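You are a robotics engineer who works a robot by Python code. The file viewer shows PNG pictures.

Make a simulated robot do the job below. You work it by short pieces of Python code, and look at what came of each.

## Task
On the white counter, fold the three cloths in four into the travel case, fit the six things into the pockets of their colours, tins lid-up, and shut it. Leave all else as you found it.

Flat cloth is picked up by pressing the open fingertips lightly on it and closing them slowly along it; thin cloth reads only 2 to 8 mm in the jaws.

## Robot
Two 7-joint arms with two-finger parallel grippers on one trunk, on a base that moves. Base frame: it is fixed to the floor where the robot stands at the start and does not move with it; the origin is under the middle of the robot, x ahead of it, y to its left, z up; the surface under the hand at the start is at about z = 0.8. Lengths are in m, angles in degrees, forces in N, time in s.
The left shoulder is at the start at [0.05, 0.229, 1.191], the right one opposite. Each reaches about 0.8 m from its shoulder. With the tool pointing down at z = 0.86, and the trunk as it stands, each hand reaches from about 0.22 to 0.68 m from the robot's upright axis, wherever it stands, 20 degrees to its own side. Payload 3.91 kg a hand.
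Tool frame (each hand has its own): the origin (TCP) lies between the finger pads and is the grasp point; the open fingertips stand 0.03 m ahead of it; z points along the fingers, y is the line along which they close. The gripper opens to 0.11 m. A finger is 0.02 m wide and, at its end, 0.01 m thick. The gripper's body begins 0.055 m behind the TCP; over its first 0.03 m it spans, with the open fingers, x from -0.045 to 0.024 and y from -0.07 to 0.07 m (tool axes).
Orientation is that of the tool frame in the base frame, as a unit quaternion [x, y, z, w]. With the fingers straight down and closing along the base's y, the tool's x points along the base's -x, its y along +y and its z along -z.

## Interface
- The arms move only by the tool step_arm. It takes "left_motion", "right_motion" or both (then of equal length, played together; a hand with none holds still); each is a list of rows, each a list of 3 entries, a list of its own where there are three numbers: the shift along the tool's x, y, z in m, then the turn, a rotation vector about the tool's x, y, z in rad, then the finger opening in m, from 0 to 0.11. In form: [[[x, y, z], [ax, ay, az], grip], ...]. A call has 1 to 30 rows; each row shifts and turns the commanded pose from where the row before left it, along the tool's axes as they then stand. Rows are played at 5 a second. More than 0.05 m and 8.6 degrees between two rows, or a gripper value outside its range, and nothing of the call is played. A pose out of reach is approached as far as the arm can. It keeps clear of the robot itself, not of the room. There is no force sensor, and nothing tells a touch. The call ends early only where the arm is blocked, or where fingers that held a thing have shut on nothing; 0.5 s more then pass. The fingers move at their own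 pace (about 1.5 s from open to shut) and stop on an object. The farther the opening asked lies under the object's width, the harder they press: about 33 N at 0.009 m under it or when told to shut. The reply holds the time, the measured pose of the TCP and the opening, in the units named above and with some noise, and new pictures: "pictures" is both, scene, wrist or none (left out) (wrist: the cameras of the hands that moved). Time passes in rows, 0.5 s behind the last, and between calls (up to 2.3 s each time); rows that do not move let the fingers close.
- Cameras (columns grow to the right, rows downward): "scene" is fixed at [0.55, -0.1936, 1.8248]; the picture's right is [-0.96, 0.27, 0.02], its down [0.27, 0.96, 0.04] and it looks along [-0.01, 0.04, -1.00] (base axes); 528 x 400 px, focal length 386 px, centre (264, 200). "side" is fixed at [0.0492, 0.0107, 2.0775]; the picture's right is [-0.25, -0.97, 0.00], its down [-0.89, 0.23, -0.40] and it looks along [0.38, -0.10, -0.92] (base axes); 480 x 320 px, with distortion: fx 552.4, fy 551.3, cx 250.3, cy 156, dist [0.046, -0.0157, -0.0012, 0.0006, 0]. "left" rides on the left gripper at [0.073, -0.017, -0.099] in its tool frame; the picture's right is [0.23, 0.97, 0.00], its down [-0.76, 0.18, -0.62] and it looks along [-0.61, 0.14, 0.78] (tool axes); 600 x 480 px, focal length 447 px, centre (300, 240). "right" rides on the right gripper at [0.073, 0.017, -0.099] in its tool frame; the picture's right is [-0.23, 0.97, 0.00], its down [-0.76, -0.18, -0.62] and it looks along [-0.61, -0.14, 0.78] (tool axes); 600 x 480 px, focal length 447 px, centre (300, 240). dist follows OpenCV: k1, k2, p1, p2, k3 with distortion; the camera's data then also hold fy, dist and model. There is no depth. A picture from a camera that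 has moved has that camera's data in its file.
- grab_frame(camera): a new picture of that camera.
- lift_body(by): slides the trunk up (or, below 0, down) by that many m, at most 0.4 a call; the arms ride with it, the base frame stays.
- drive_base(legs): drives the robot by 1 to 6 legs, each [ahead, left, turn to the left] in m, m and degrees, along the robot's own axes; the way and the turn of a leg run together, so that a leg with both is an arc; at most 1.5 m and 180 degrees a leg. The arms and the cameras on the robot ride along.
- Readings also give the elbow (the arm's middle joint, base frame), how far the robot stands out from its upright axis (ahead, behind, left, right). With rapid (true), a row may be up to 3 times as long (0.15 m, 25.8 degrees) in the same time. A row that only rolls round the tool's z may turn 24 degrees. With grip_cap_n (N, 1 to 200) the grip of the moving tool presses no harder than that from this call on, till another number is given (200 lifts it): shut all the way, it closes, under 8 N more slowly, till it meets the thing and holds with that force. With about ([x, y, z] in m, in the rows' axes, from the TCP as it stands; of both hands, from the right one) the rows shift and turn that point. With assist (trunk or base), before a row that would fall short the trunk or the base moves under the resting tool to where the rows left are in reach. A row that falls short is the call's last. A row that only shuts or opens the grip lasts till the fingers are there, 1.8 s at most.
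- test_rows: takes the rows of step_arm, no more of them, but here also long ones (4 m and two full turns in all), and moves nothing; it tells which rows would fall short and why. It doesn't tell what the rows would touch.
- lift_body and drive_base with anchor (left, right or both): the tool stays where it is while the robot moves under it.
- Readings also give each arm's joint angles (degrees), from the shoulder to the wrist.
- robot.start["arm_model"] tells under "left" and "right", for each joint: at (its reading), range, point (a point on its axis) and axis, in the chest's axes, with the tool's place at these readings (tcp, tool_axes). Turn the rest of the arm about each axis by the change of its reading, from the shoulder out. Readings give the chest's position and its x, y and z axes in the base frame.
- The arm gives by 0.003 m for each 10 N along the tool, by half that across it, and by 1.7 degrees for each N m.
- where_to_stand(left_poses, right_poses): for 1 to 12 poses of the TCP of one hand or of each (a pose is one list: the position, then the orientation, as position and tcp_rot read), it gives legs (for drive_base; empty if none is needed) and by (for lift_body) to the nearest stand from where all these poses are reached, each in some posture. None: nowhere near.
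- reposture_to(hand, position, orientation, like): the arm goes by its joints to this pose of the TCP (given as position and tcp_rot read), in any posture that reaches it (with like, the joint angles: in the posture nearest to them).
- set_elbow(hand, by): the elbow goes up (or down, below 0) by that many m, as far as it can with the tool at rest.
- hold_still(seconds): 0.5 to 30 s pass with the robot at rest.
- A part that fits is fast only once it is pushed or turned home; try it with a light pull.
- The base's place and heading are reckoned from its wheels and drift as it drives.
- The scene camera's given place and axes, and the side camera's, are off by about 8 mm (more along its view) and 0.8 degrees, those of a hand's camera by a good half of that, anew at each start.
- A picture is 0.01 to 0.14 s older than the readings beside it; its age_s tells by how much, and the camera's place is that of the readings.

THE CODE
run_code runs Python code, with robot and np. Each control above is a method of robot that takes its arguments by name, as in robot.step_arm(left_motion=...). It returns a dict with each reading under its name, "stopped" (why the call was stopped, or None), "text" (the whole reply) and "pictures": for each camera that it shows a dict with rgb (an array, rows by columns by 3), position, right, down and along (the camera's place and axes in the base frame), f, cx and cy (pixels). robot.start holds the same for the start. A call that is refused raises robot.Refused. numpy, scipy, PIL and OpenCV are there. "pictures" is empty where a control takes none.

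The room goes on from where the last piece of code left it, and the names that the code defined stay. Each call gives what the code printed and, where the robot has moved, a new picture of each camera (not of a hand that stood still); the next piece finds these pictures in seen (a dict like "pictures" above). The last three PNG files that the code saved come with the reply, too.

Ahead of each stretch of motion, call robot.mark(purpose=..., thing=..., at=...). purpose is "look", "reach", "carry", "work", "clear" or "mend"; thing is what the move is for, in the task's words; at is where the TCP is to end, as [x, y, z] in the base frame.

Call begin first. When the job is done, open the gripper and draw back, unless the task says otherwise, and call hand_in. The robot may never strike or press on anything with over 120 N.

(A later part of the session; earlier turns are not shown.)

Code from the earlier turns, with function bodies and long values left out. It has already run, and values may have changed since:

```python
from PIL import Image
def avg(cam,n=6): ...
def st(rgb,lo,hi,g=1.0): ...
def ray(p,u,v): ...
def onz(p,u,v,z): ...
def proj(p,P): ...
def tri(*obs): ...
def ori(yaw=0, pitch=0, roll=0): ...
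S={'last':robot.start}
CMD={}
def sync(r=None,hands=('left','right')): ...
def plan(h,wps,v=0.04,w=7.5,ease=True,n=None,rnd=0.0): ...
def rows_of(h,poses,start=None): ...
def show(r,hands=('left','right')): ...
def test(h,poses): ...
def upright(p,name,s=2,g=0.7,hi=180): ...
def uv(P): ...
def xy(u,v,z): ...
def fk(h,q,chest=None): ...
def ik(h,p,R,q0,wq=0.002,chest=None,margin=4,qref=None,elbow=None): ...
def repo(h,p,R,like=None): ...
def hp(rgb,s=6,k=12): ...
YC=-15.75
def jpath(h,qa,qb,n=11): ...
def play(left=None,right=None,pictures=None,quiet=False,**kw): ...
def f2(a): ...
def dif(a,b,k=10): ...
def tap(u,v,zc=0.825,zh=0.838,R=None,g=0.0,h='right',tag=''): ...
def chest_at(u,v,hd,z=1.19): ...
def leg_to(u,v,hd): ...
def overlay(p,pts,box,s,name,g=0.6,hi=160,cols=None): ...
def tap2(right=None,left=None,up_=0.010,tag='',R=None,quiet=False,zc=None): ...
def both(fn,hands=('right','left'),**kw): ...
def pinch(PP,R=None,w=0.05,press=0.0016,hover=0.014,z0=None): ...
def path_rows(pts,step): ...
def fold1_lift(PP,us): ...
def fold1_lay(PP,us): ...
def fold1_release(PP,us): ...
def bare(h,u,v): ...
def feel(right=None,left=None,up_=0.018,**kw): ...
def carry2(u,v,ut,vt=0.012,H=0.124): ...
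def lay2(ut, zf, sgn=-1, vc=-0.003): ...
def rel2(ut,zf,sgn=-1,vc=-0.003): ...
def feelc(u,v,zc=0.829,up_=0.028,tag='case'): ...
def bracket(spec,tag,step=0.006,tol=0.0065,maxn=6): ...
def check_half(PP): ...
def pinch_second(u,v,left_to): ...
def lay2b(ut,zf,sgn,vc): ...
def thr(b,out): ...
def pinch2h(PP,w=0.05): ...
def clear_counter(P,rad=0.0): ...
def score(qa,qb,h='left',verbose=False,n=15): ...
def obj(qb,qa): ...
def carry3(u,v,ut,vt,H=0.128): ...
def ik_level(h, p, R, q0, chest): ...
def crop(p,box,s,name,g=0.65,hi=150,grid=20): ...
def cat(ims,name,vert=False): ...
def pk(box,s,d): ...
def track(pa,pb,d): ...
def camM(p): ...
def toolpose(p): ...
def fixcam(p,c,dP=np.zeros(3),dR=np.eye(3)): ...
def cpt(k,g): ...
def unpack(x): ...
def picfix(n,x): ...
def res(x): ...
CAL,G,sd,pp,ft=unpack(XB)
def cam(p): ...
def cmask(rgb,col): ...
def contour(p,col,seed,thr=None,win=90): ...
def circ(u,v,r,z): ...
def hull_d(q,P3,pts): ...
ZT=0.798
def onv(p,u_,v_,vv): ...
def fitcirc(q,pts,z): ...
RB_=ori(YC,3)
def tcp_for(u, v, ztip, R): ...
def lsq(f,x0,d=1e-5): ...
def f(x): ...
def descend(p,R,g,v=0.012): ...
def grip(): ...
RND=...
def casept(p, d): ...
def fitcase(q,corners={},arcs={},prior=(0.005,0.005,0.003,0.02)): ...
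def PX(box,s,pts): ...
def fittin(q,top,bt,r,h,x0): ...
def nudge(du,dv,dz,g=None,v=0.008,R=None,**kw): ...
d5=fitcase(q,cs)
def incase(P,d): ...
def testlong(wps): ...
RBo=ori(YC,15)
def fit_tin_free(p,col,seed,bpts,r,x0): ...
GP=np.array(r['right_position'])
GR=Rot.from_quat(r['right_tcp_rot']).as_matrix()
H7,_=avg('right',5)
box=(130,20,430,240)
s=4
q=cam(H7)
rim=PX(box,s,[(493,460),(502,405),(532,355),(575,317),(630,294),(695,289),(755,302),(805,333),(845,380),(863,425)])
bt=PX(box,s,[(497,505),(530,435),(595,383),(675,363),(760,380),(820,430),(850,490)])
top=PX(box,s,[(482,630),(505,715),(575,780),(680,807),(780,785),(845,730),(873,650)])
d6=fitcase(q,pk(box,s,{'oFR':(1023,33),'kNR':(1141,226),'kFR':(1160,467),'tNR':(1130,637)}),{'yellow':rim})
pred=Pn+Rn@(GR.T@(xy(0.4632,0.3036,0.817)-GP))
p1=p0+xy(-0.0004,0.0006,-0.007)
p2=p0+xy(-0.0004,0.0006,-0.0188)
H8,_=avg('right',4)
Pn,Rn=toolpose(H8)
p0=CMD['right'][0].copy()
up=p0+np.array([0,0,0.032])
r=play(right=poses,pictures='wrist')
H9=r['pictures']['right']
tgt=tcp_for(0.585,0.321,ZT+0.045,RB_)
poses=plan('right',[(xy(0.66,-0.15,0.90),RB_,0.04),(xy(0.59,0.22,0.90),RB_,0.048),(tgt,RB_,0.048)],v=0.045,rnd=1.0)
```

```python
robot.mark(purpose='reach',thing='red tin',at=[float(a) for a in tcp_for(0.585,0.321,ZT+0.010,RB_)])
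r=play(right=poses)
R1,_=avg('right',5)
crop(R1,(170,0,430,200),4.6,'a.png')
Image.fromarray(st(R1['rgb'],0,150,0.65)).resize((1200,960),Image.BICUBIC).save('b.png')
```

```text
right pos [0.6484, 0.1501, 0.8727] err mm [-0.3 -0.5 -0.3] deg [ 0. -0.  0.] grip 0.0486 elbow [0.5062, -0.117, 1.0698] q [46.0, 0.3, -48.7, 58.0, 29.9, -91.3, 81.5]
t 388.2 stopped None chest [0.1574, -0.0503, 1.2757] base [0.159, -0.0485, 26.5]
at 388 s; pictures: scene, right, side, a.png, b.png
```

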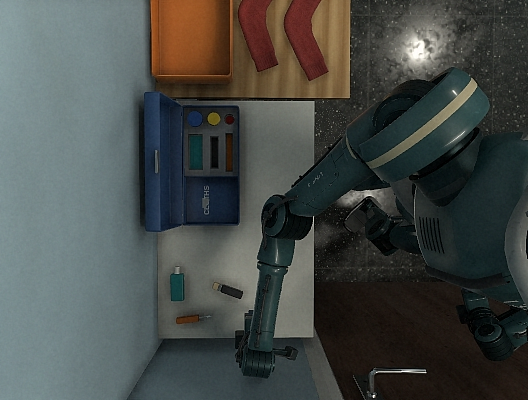

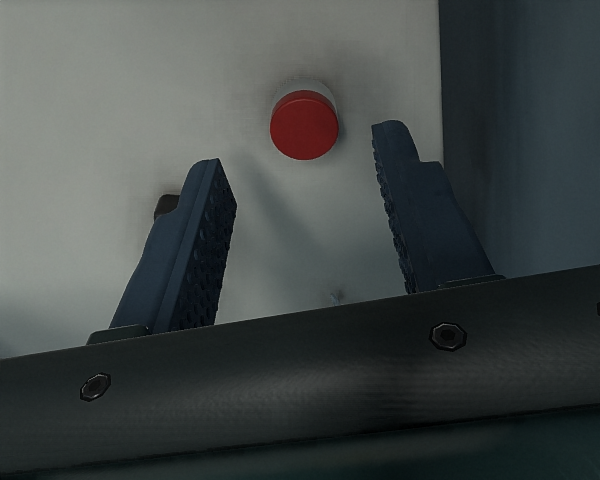

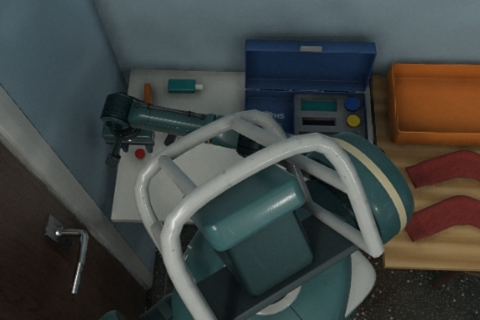

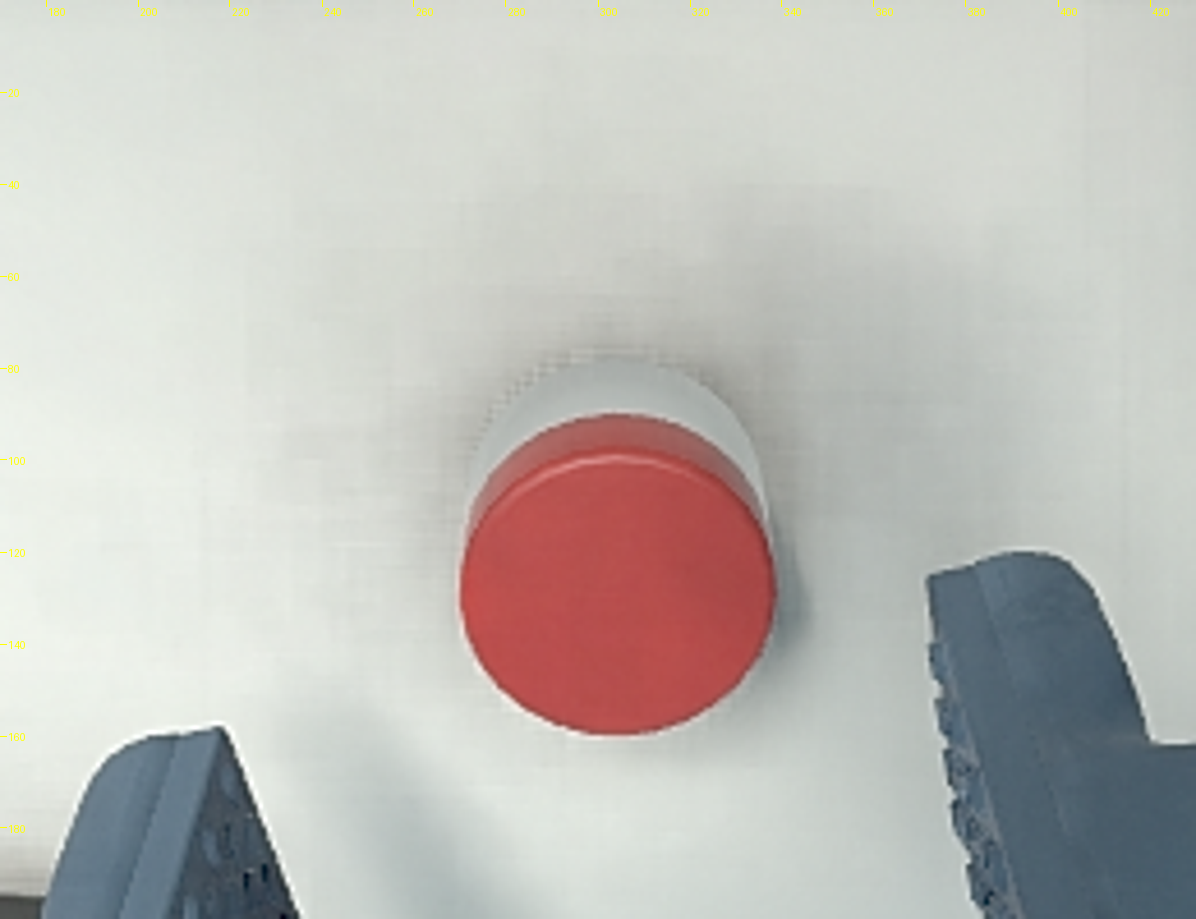

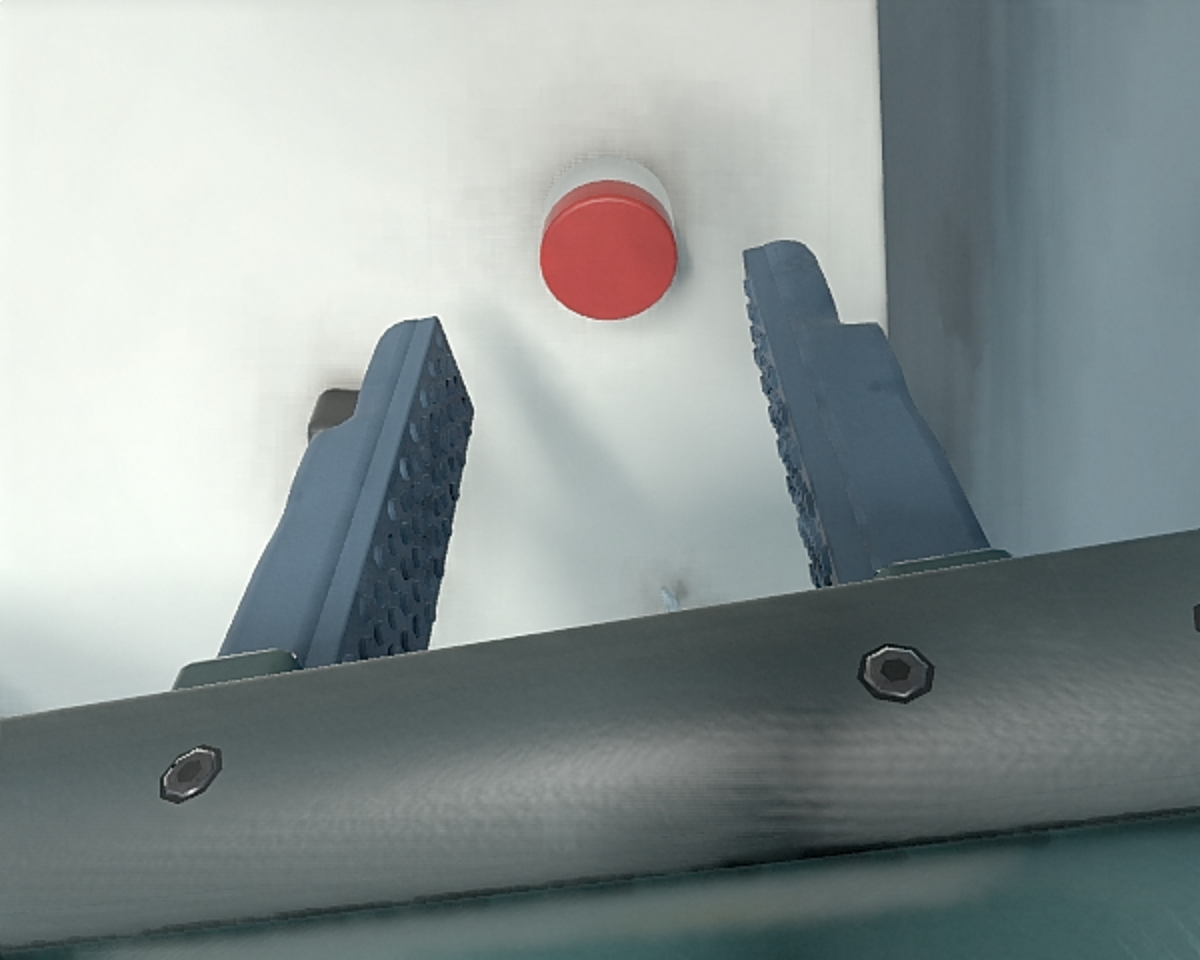

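```python
box=(170,0,430,200); s=4.6
q=cam(R1)
sil=PX(box,s,[(460,595),(470,535),(505,470),(555,430),(615,413),(680,428),(730,470),(763,530),(776,595),(760,660),(715,708),(665,730),(615,735),(560,725),(505,695),(472,650)])
bt=PX(box,s,[(470,480),(492,420),(535,375),(580,357),(620,354),(670,366),(715,395),(750,445),(765,490)])
def f(x):
    u,v,zt,hl,r_=x
    return np.concatenate([hull_d(q,np.vstack([circ(u,v,r_,zt),circ(u,v,r_,zt-hl)]),sil),hull_d(q,circ(u,v,r_,0.798),bt)])
x,e=lsq(f,np.array([0.585,0.321,0.8165,0.0046,0.0127])); print(x,e)
Pn,Rn=toolpose(R1); print(uv(Pn),uv(Pn+Rn@[0,0,0.03]))
# wall/edge check
for a in [(439,20),(443,150)]: print(uv(onz(q,*a,ZT)))
```

```text
[0.585  0.3226 0.817  0.0063 0.0128] 0.5749350600478063
[0.5831 0.3207 0.8726] [0.5847 0.3207 0.8426]
[0.5634 0.3771 0.798 ]
[0.618  0.3778 0.798 ]
at 388 s; pictures: none, as the robot has not moved
```

```python
pg=tcp_for(0.5852,0.3228,ZT+0.0102,RB_)
robot.mark(purpose='reach',thing='red tin',at=[float(a) for a in pg])
play(right=descend(pg,RB_,0.040),quiet=True)
r=grip()
GP=np.array(r['right_position']) if 'right_position' in r else None
R2,_=avg('right',3); GP,GR=toolpose(R2); print(uv(GP))
crop(R2,(170,40,430,240),4.6,'a.png')
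hv=tcp_for(0.6508,-0.2112,0.842,RB_)
poses=plan('right',[(pg+[0,0,0.04],RB_,0),(xy(0.59,0.24,0.897),RB_,0),(xy(0.645,-0.16,0.897),RB_,0),(hv+[0,0,0.012],RB_,0),(hv,RB_,0)],v=0.04,rnd=0.8)
test('right',poses)
```

```text
right pos [0.6495, 0.1512, 0.838] err mm [ 0.2 -1.1 -0.2] deg [-0.1 -0.1 -0.1] grip 0.0246 elbow [0.499, -0.1089, 1.0672] q [45.3, -1.6, -49.2, 50.6, 28.7, -85.1, 79.7]
t 390.3 stopped None chest [0.1574, -0.0504, 1.2757] base [0.159, -0.0485, 26.5]
[0.584  0.3218 0.8377]
every row is in reach
at 390 s; pictures: scene, right, side, a.png
```

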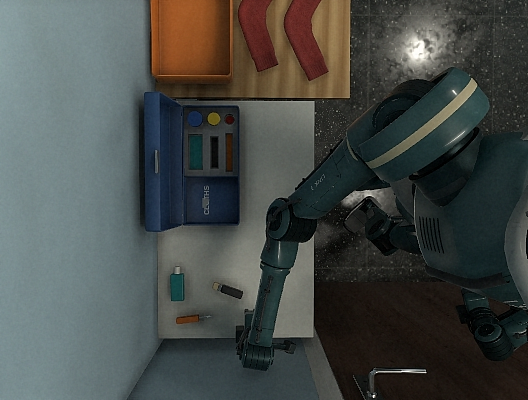

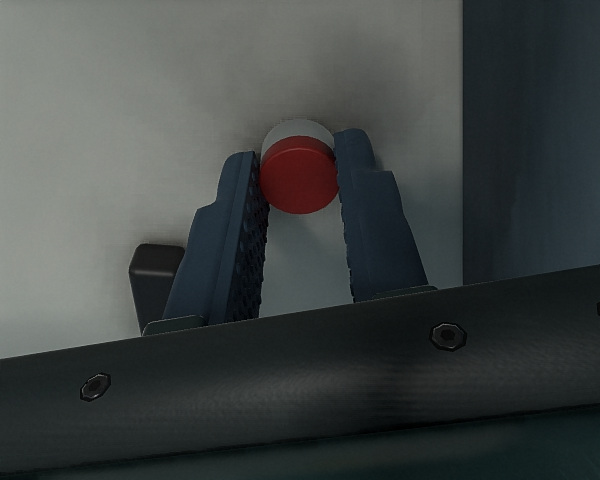

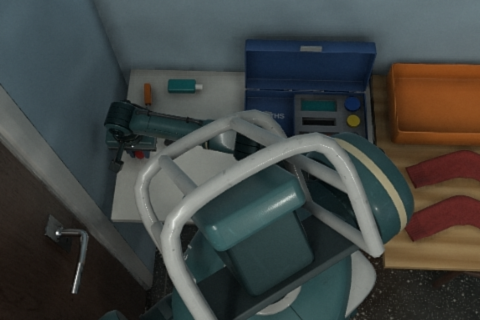

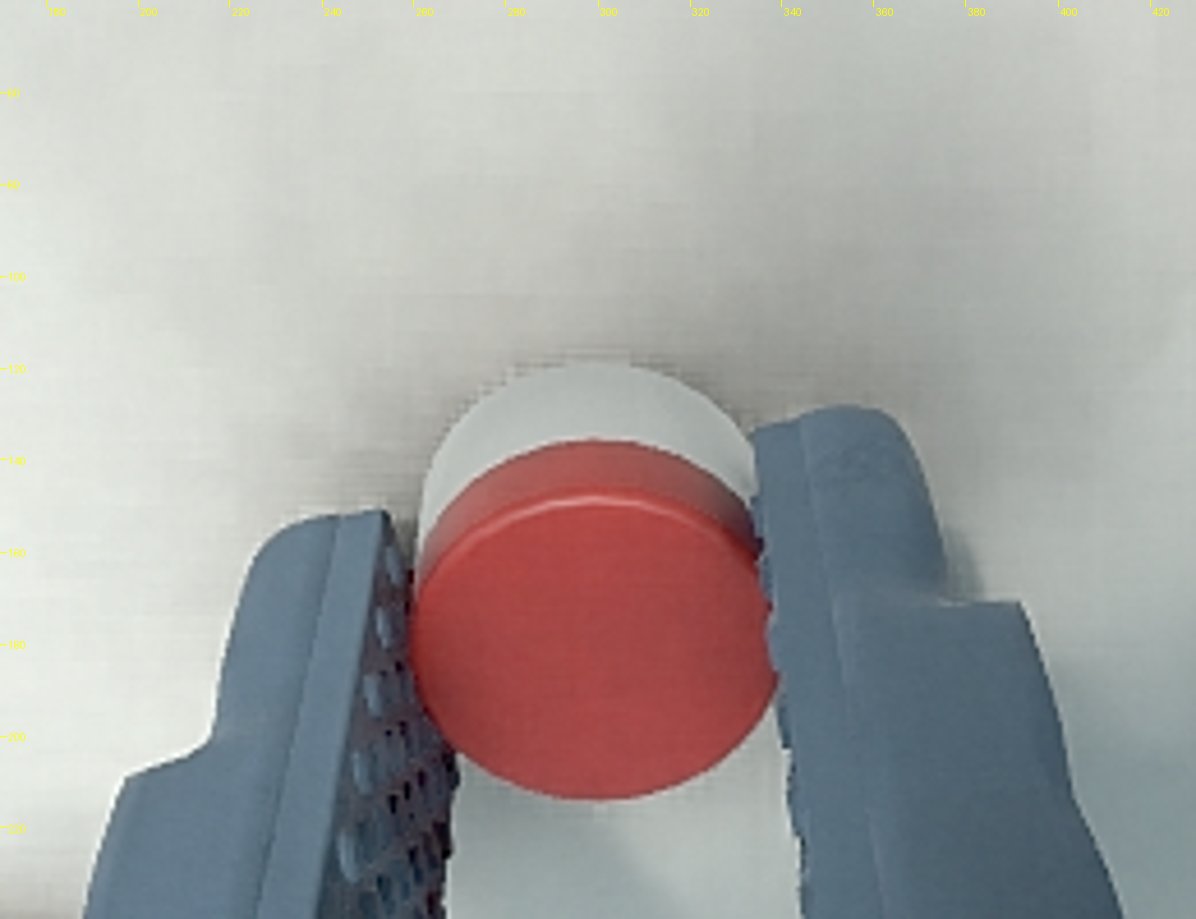

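```python
robot.mark(purpose='carry',thing='red tin',at=[float(a) for a in hv-[0,0,0.019]])
r=play(right=poses)
R3,_=avg('right',5)
crop(R3,(150,20,450,240),4,'a.png')
```

```text
right pos [0.5672, -0.3805, 0.8701] err mm [-0.3 -1.  -1.9] deg [-0.   0.2  0.3] grip 0.0246 elbow [0.48, -0.483, 1.3301] q [-25.5, 105.3, -37.6, 114.8, 64.6, -26.4, 82.9]
t 394.2 stopped None chest [0.1574, -0.0506, 1.2739] base [0.159, -0.0485, 26.5]
at 394 s; pictures: scene, right, side, a.png
```

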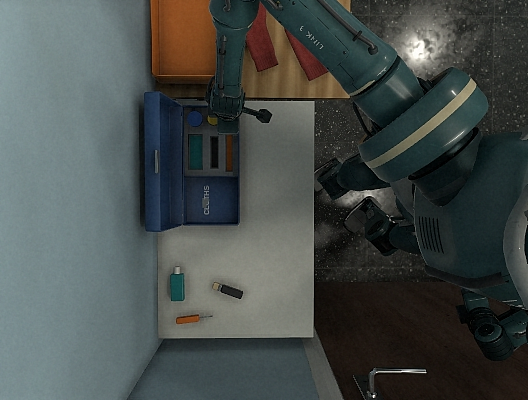

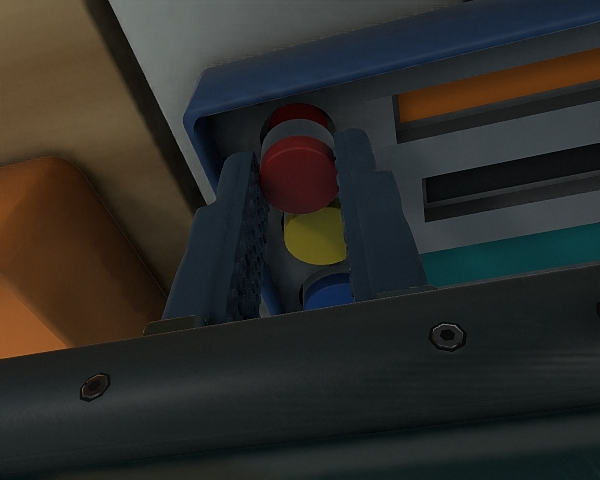

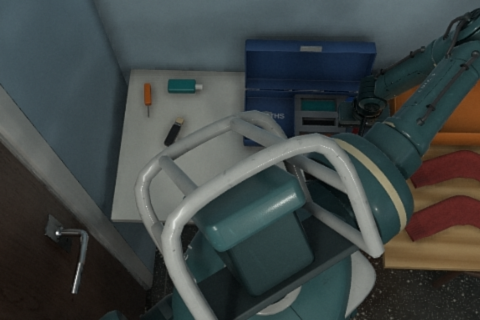

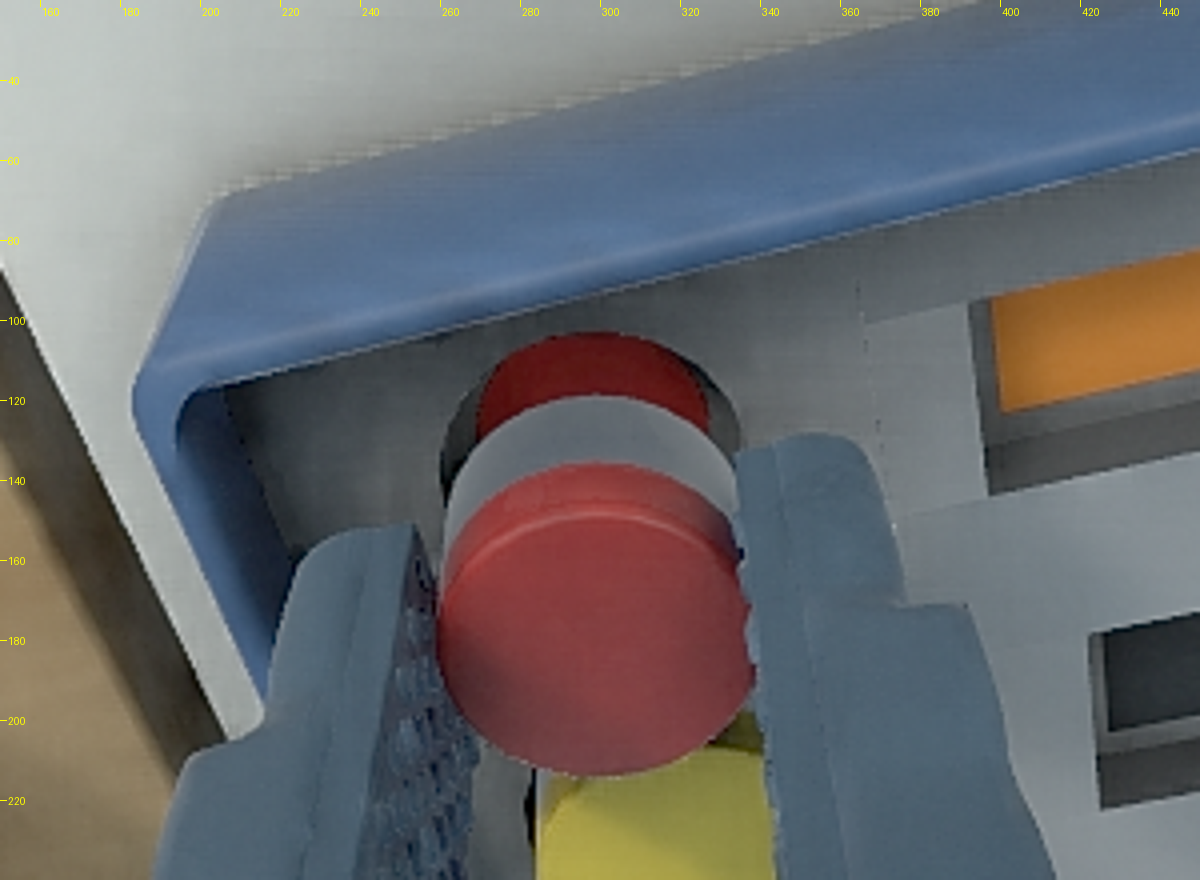

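```python
box=(150,20,450,240); s=4
q=cam(R3)
rim=PX(box,s,[(440,480),(447,425),(475,385),(510,352),(555,335),(595,331),(645,337),(690,356),(722,388),(740,430)])
bt=PX(box,s,[(444,530),(455,480),(490,432),(545,402),(595,394),(655,403),(700,430),(732,470)])
top=PX(box,s,[(437,625),(452,690),(490,740),(545,768),(600,776),(660,767),(715,735),(750,690)])
print('rim',fitcirc(q,rim,0.820))
d7=fitcase(q,pk(box,s,{'oNR':(967,302),'oFR':(988,496),'kNR':(1088,634),'kFR':(1100,810)}),{'red':rim})
print(uv(casept([RND['red'][0],RND['red'][1],G[15]],d7)[0]))
Pn,Rn=toolpose(R3)
pred=Pn+Rn@(GR.T@(xy(0.5853,0.3220,0.817)-GP)); print('pred top',uv(pred))
x=fittin(q,top,bt,0.0128,0.019,uv(pred))
print(uv(Pn),uv(CMD['right'][0]))
```

```text
rim [ 0.651  -0.2126  0.0141]
case shift mm [ 1.6 -2.8  1.2] yaw -0.22 rms 0.84
[ 0.6503 -0.2124  0.8208]
pred top [ 0.6505 -0.2119  0.8494]
tin top [ 0.6497 -0.2121  0.8497] bottom [ 0.6503 -0.2125] 0.8306787526205726 rms 0.36
[ 0.6493 -0.2121  0.8702] [ 0.6492 -0.2112  0.872 ]
at 394 s; pictures: none, as the robot has not moved
```

```python
p0=CMD['right'][0].copy()
p1=p0+xy(0.0003,0.0,-0.007); p2=p0+xy(0.0003,0.0,-0.0185)
r=play(right=plan('right',[(p1,None,None),(p2,None,None)],v=0.006))
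R4,_=avg('right',4)
Pn,Rn=toolpose(R4); print(uv(Pn),uv(CMD['right'][0]))
crop(R4,(150,20,450,240),4,'a.png')
```

```text
right pos [0.5683, -0.3808, 0.8525] err mm [ 0.5 -1.2 -1. ] deg [-0.   0.2  0.2] grip 0.0246 elbow [0.473, -0.4922, 1.307] q [-26.4, 100.5, -35.4, 112.2, 63.0, -29.0, 81.3]
t 395.4 stopped None chest [0.1575, -0.0505, 1.2739] base [0.159, -0.0485, 26.5]
[ 0.6502 -0.212   0.8524] [ 0.6495 -0.2112  0.8535]
at 395 s; pictures: scene, right, side, a.png
```

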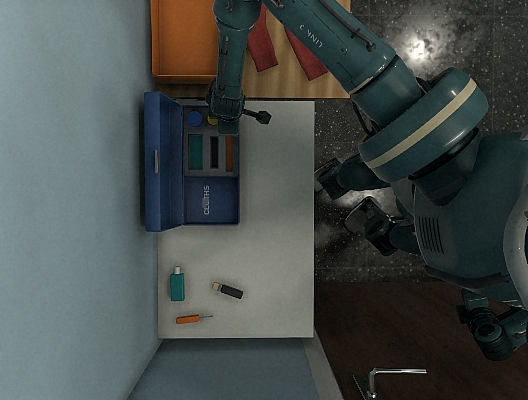

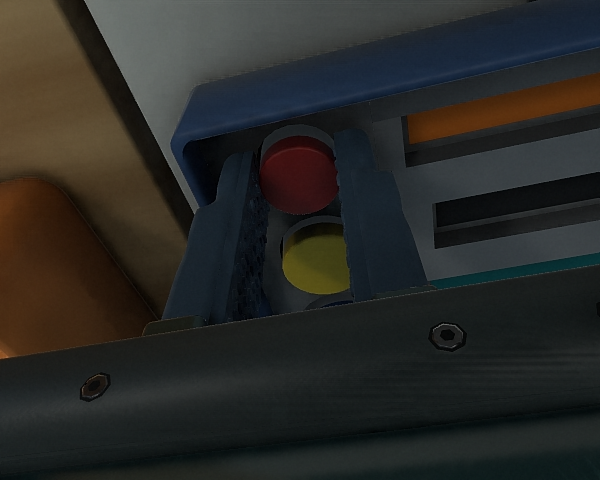

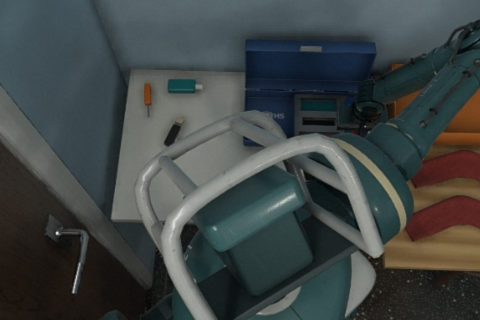

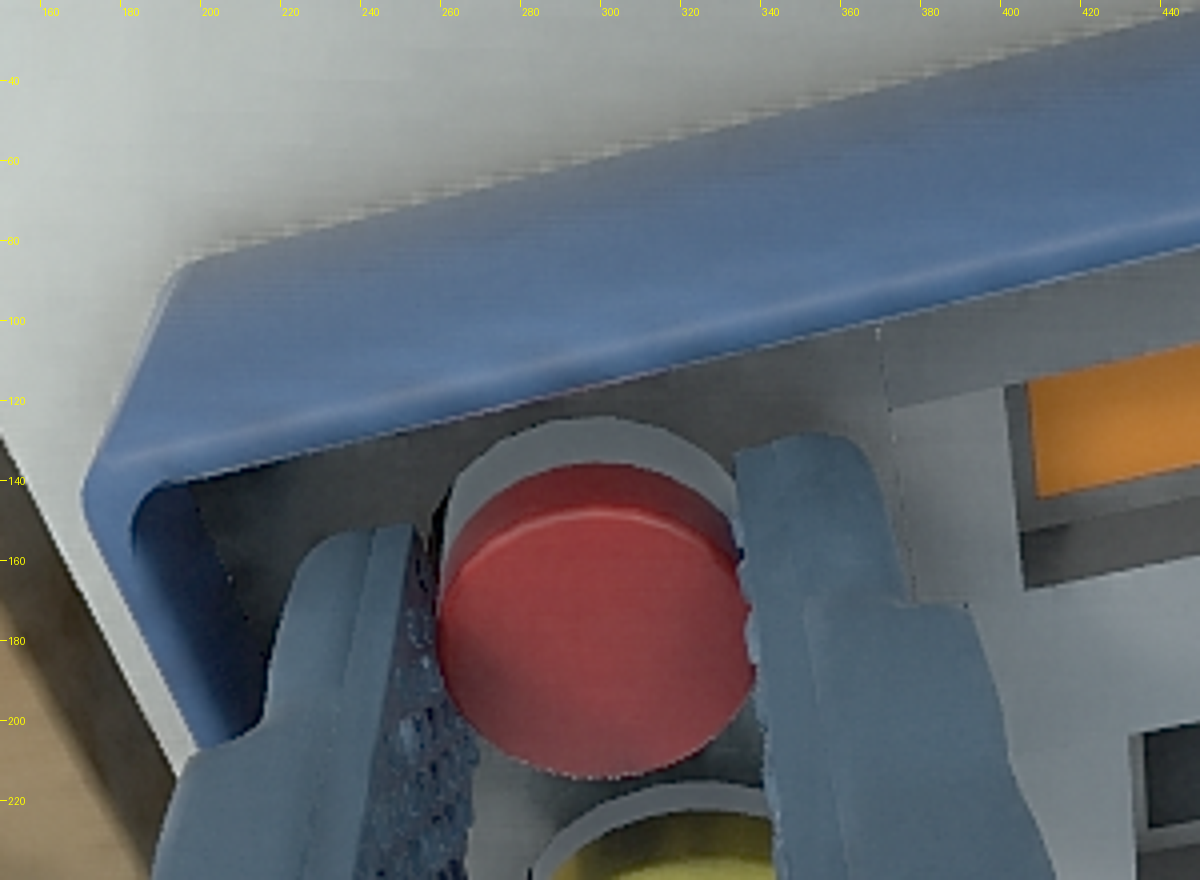

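```python
p0=CMD['right'][0].copy()
robot.mark(purpose='clear',thing='red tin',at=[float(a) for a in p0+[0,0,0.032]])
play(right=[(p0,RB_,0.031)],quiet=True)
r=play(right=plan('right',[(p0+np.array([0,0,0.032]),None,None)],v=0.016),pictures='wrist',quiet=True); R5=r['pictures']['right']
crop(R5,(100,0,500,300),3,'a.png')
tgt=tcp_for(0.785,0.217,ZT+0.045,RBo)
poses=plan('right',[(xy(0.655,-0.15,0.90),RB_,0.045),(xy(0.69,0.14,0.90),ori(YC,12),0.108),(tcp_for(0.765,0.21,ZT+0.062,RBo),RBo,0.108),(tgt,RBo,0.108)],v=0.045,rnd=1.0)
t=test('right',poses)
if t['text'].startswith('every row'):
    robot.mark(purpose='reach',thing='bottle',at=[float(a) for a in tcp_for(0.785,0.217,ZT+0.009,RBo)])
    r=play(right=poses)
    B1,_=avg('right',5)
    crop(B1,(100,20,500,300),3,'b.png')
```

```text
every row is in reach
right pos [0.8069, -0.0028, 0.8715] err mm [-0.1 -0.7 -0.5] deg [0.2 0.1 0.1] grip 0.1056 elbow [0.5473, -0.199, 1.084] q [47.7, 17.1, -42.5, 54.0, 26.9, -80.8, 64.3]
t 400.5 stopped None chest [0.1573, -0.0505, 1.2751] base [0.159, -0.0485, 26.5]
at 400 s; pictures: scene, right, side, a.png, b.png
```

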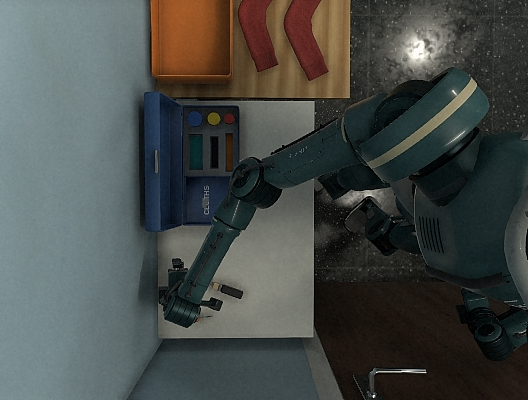

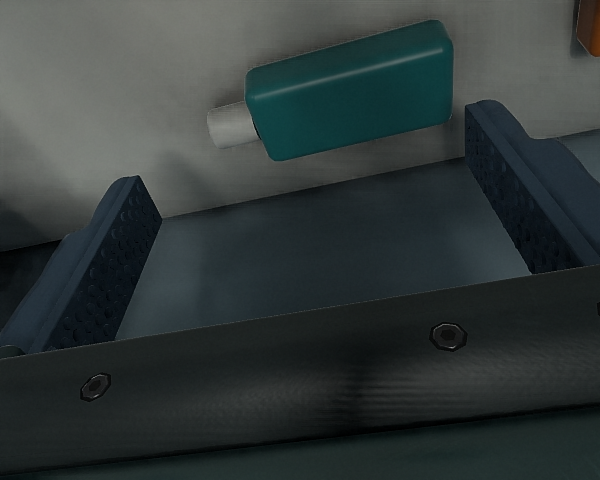

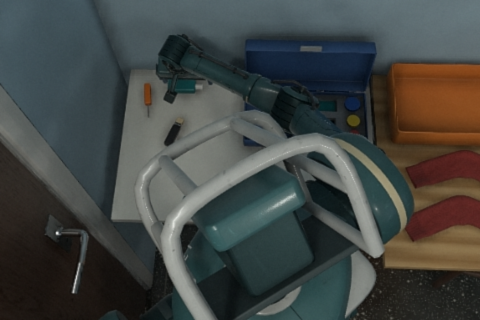

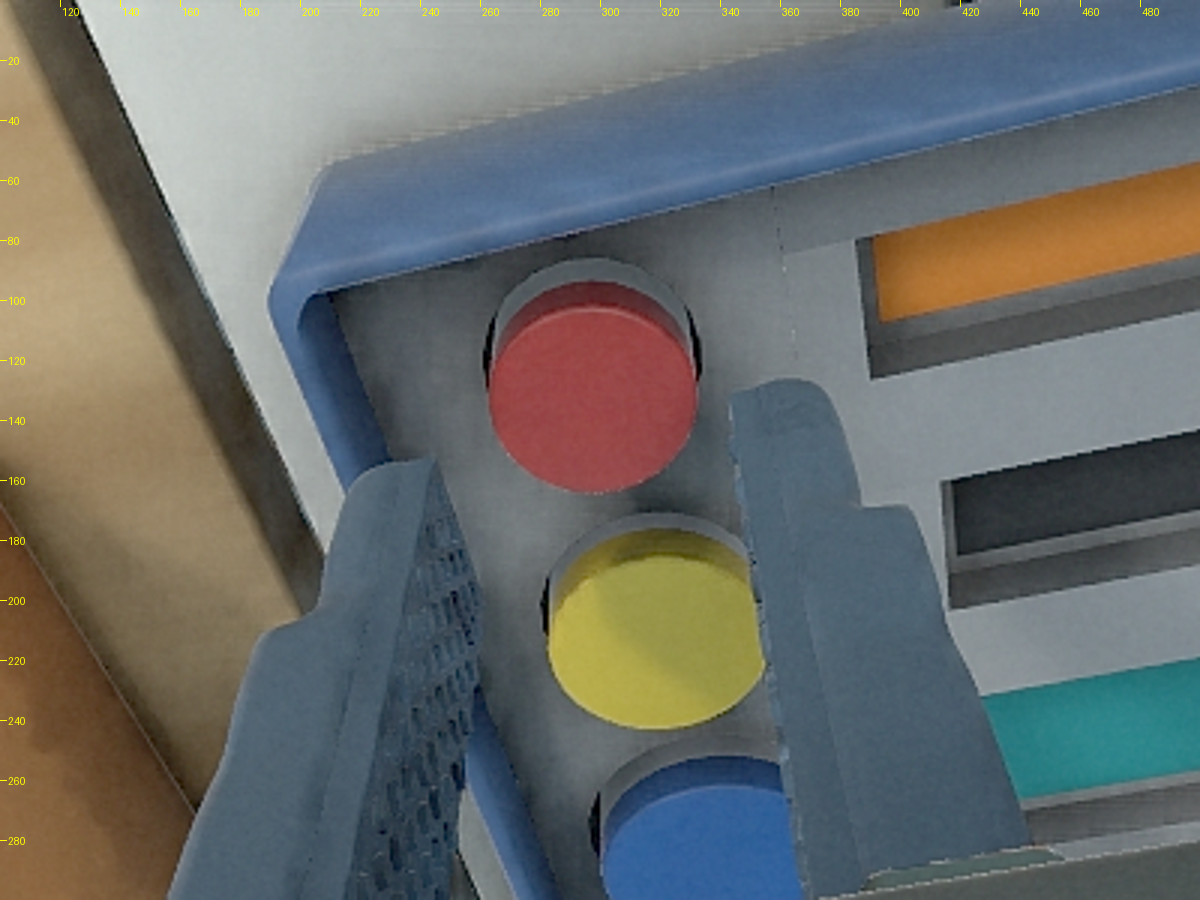

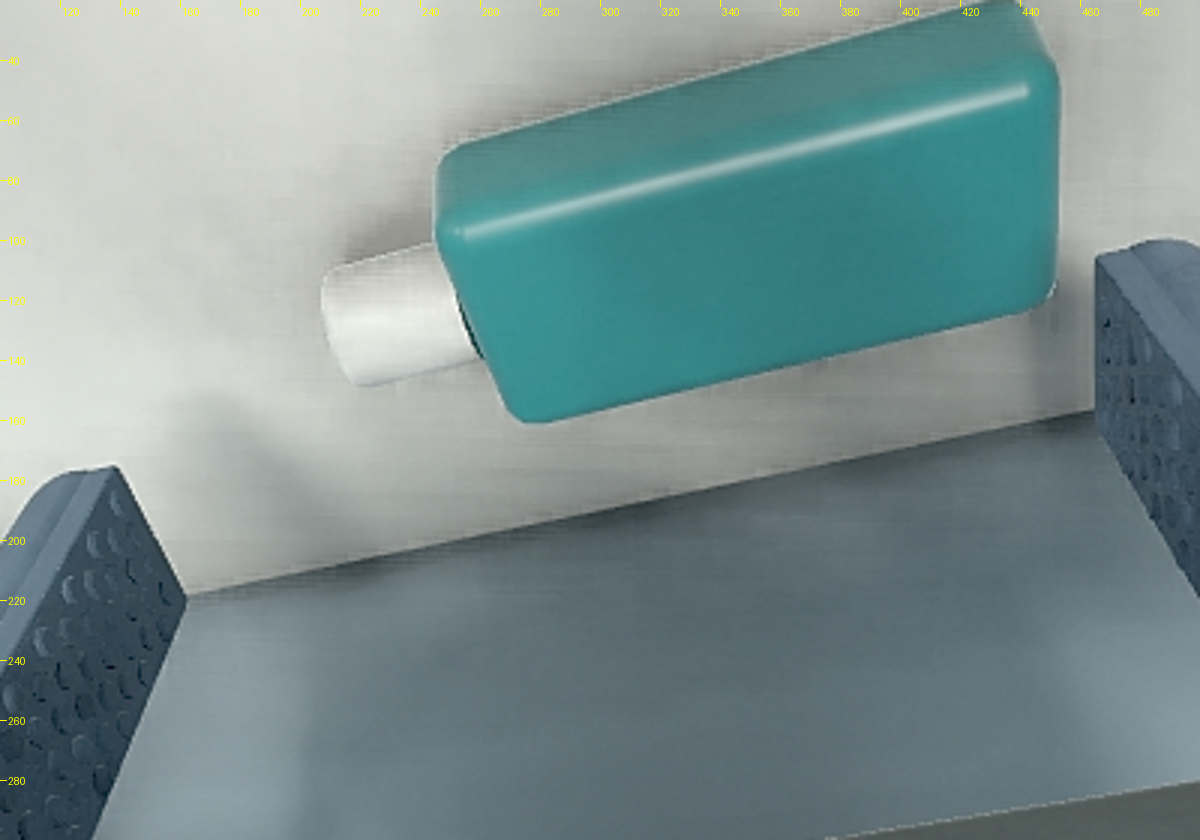

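```python
q=cam(B1)
crop(B1,(190,0,480,180),4,'a.png')
for a in [(170,217),(460,157),(10,248),(590,132)]: print(uv(onz(q,*a,ZT)))
print(q['rgb'][100,350],q['rgb'][50,350],q['rgb'][20,300],q['rgb'][160,350])
```

```text
[0.8429 0.1369 0.798 ]
[0.8409 0.2834 0.798 ]
[0.8426 0.0432 0.798 ]
[0.8413 0.3406 0.798 ]
[13.6 50.6 52. ] [23.6 50.4 49.4] [89.4 91.6 87.4] [59.4 62.2 59.4]
at 400 s; pictures: a.png
```

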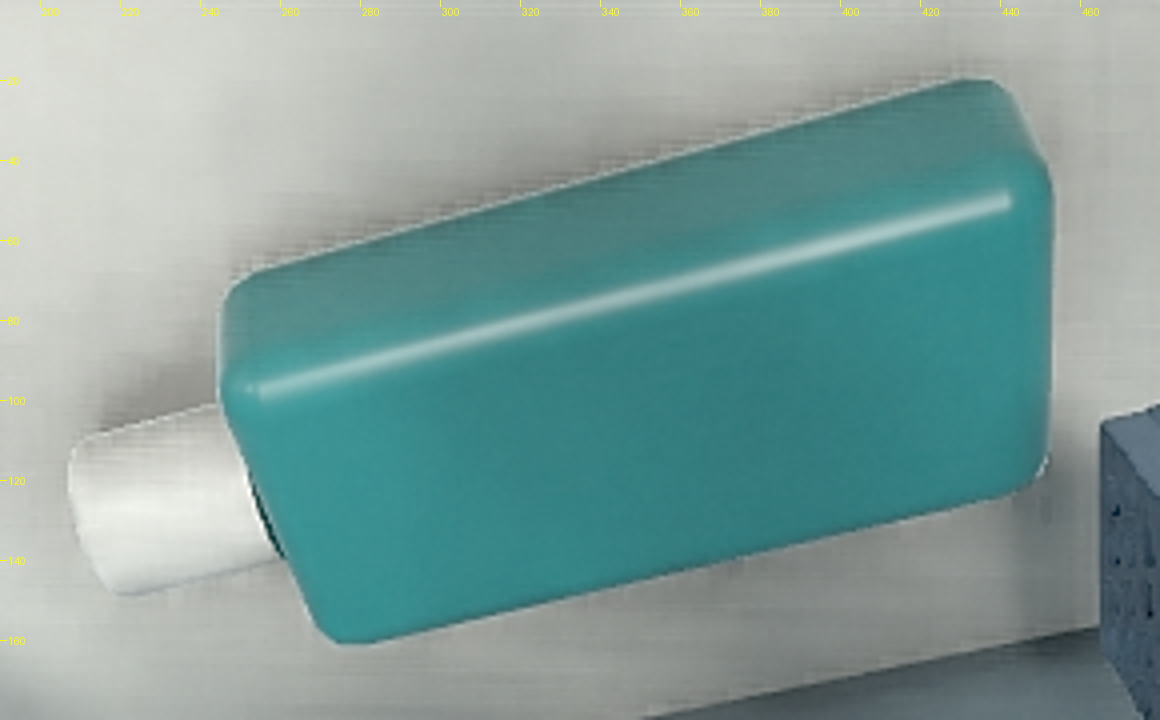

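```python
_sp=np.array([[np.cos(e)*np.cos(a),np.cos(e)*np.sin(a),np.sin(e)] for e in np.radians(np.arange(-90,91,15)) for a in np.radians(np.arange(0,360,15))])
def rbox(x0,x1,W,z0,z1,rr):
    c=np.array([[x,y,z] for x in (x0+rr,x1-rr) for y in (-W/2+rr,W/2-rr) for z in (z0+rr,z1-rr)])
    return (c[:,None]+rr*_sp[None]).reshape(-1,3)
def cyl(x0,x1,r,zc):
    a=np.radians(np.arange(0,360,7.5)); return np.array([[x,r*np.cos(t),zc+r*np.sin(t)] for x in (x0,x1) for t in a])
def place(P,u,v,yaw,z=ZT):
    # local x along the thing (heading yaw from u, rad)
    c,s_=np.cos(yaw+np.radians(YC)),np.sin(yaw+np.radians(YC)); Rz=np.array([[c,-s_,0],[s_,c,0],[0,0,1]])
    return P@Rz.T+xy(u,v,z)
box=(190,0,480,180); s=4
body=PX(box,s,[(218,330),(218,380),(226,295),(255,272),(400,231),(600,176),(800,120),(950,81),(985,79),(1008,95),(1030,130),(1050,170),(1054,230),(1052,330),(1049,440),(1035,480),(1000,497),(800,543),(600,589),(400,636),(360,644),(328,636),(305,600),(270,520),(235,440)])
cap=PX(box,s,[(200,406),(150,420),(95,434),(72,450),(68,485),(78,535),(100,580),(125,595),(180,585),(260,566)])
def f(x):
    u,v,yaw,L,W,H,rr,Lc,rc=x
    return np.concatenate([hull_d(q,place(rbox(0,L,W,0,H,rr),u,v,yaw),body),hull_d(q,place(cyl(-Lc,0.004,rc,H/2),u,v,yaw),cap)])
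xb,e=lsq(f,np.array([0.785,0.19,np.pi/2,0.07,0.034,0.02,0.004,0.018,0.008])); print(xb,np.degrees(xb[2]),e)
u,v,yaw,L,W,H,rr,Lc,rc=xb
cen=uv(place(np.array([[(L-Lc)/2,0,0]]),u,v,yaw)[0]); print('centre',cen,'length',L+Lc)
Pn,Rn=toolpose(B1); print(uv(Pn+Rn@[0,0,0.03]))
```

```text
[0.7879 0.2005 1.6022 0.0729 0.0352 0.0196 0.0049 0.0173 0.0078] 91.80179814867675 0.30304337764250017
centre [0.787  0.2283 0.798 ] length 0.09015172700011295
[0.785  0.2165 0.8421]
at 400 s; pictures: none, as the robot has not moved
```

```python
print(S['last']['text'])
for a in [(577,35),(580,5),(592,55)]: print(uv(onz(q,*a,ZT+0.007)))
Rg=ori(YC+1.8,15)
pg=tcp_for(0.7872,0.2288,ZT+0.0095,Rg)
poses=plan('right',[(tcp_for(0.7872,0.2288,ZT+0.03,Rg),Rg,0.104),(pg,Rg,0.104)],v=0.012)
test('right',poses)
for d in (d5,d6,d7):
    c=casept(np.array([[(G[10]+G[11])/2,(G[12]+G[13])/2,G[15]]]),d)[0]; print(uv(c))
```

```text
time_s: 400.5
left_position: [0.086, 0.2287, 0.8463]
left_tcp_rot: [-0.028, 0.983, -0.102, -0.149]
left_gripper_width: 0.0
left_joint angles: [-51.2, 19.2, 6.6, 135.0, 23.8, -103.3, -14.0]
left_elbow: [-0.1391, 0.173, 1.0771]
right_position: [0.8069, -0.0028, 0.8715]
right_tcp_rot: [0.137, 0.982, -0.019, 0.128]
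right_gripper_width: 0.1056
right_joint angles: [47.7, 17.1, -42.5, 54.0, 26.9, -80.8, 64.3]
right_elbow: [0.5473, -0.199, 1.084]
right joints allow a turn about the tool's z of: [140.0, -250.0]
trunk travel left (down, up): [-0.495, 0.008]
robot x, y, heading: [0.159, -0.0485, 26.5]
stands out: [0.66, 0.3, 0.39, 0.38]
chest position: [0.1573, -0.0505, 1.2751]
chest axes: [[0.8943, 0.4474, 0.0], [-0.4474, 0.8943, 0.0], [0.0, 0.0, 1.0]]
[0.7847 0.3178 0.805 ]
[0.7736 0.3159 0.805 ]
[0.7944 0.3254 0.805 ]
every row is in reach
[ 0.7388 -0.1253  0.8202]
[ 0.7397 -0.1261  0.8198]
[ 0.7392 -0.1269  0.8208]
at 400 s; pictures: scene, side
```

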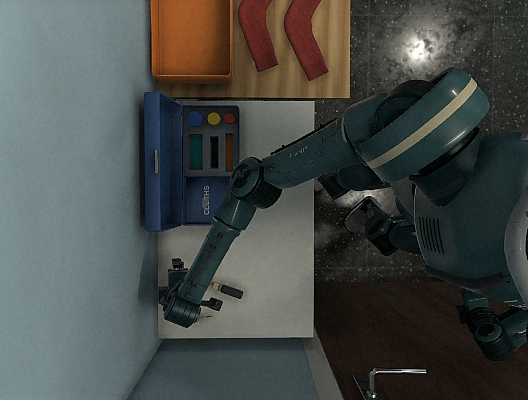

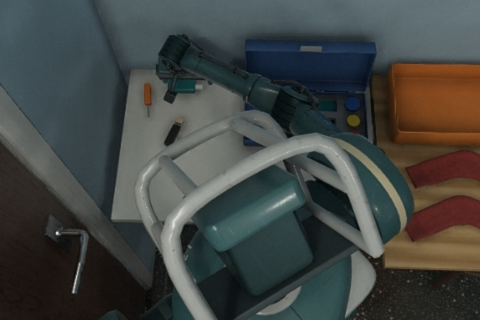

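```python
robot.mark(purpose='reach',thing='bottle',at=[float(a) for a in pg])
play(right=poses,quiet=True)
r=play(right=[(pg,Rg,0.0)],grip_cap_n=15)
B2,_=avg('right',4); GP,GR=toolpose(B2); print(uv(GP+GR@[0,0,0.03]))
crop(B2,(130,50,500,270),3.2,'a.png')
hv=tcp_for(0.739,-0.1256,0.8415,RBo)
poses=plan('right',[(pg+xy(-0.008,0,0.035),Rg,0),(tcp_for(0.725,0.17,0.868,RBo),RBo,0),(tcp_for(0.72,-0.09,0.868,RBo),RBo,0),(hv+xy(-0.003,0,0.012),RBo,0),(hv,RBo,0)],v=0.035,rnd=0.8)
test('right',poses)
```

```text
right pos [0.8128, 0.0074, 0.8357] err mm [ 0.6 -1.  -0.8] deg [0.2 0.2 0.2] grip 0.0913 elbow [0.5442, -0.1721, 1.087] q [49.4, 12.3, -43.3, 41.4, 26.0, -72.4, 60.6]
t 403.2 stopped None chest [0.1573, -0.0505, 1.2751] base [0.159, -0.0485, 26.5]
[0.788  0.228  0.8064]
every row is in reach
at 403 s; pictures: scene, right, side, a.png
```

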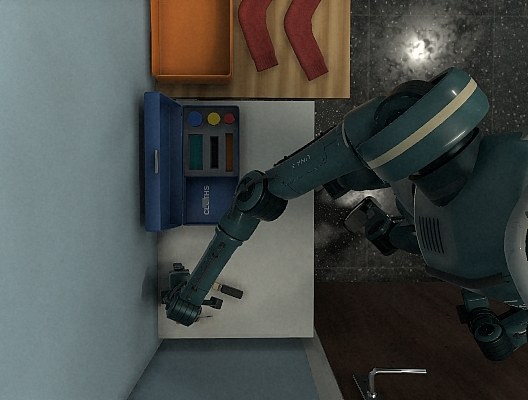

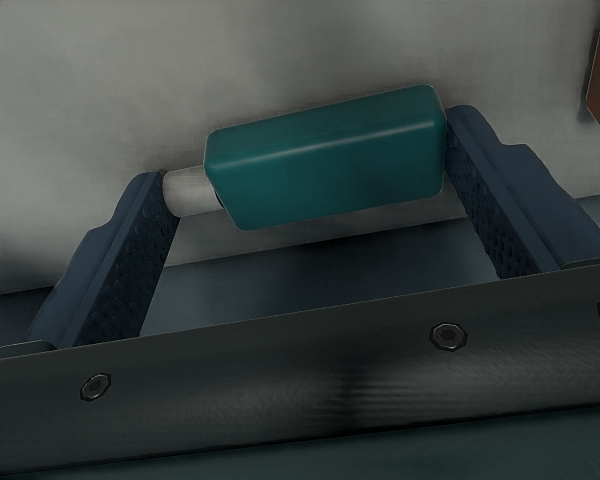

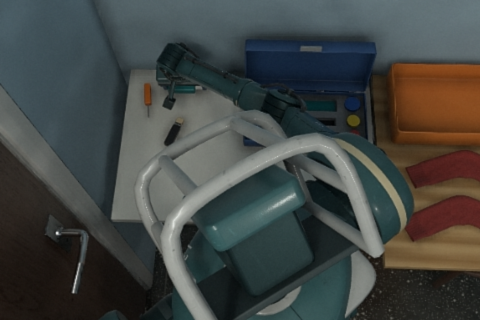

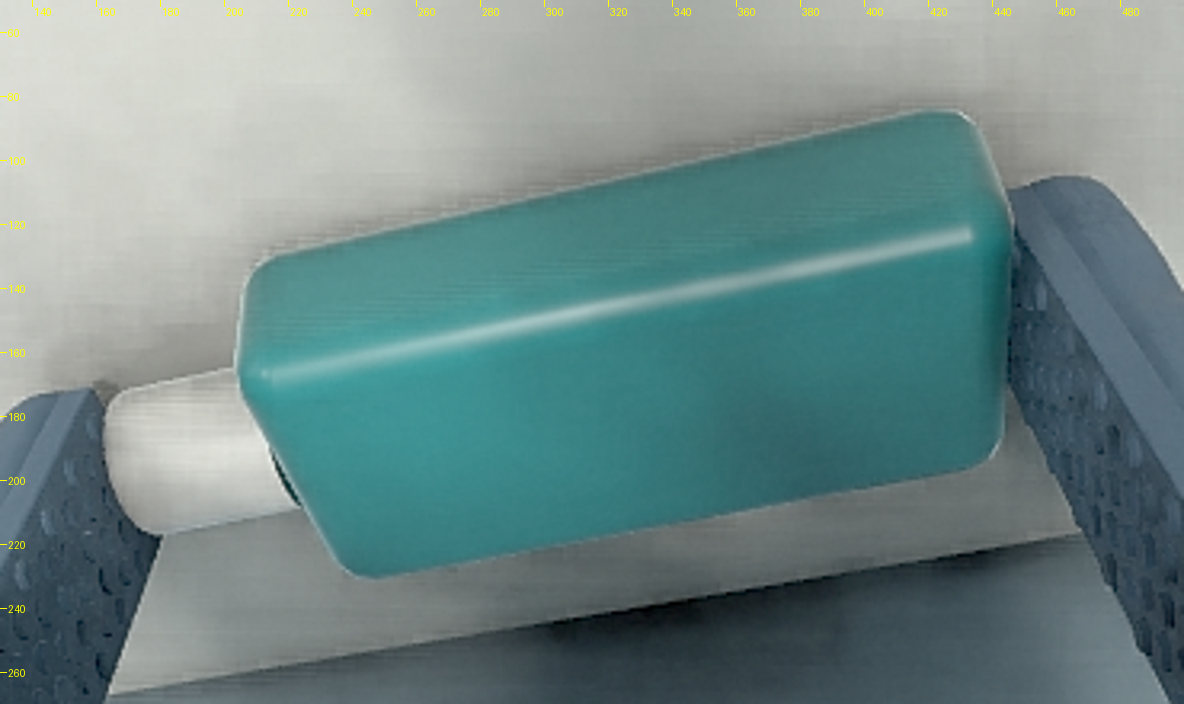

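```python
robot.mark(purpose='carry',thing='bottle',at=[float(a) for a in hv-[0,0,0.018]])
r=play(right=poses)
B3,_=avg('right',5)
crop(B3,(120,20,520,290),3,'a.png')
```

```text
right pos [0.67, -0.3203, 0.8692] err mm [ 0.3 -0.9 -1.3] deg [-0.1  0.   0. ] grip 0.0913 elbow [0.439, -0.5009, 1.192] q [-13.1, 76.2, -19.5, 107.1, 49.2, -58.8, 73.8]
t 406.4 stopped None chest [0.1573, -0.0505, 1.2739] base [0.159, -0.0485, 26.5]
at 406 s; pictures: scene, right, side, a.png
```

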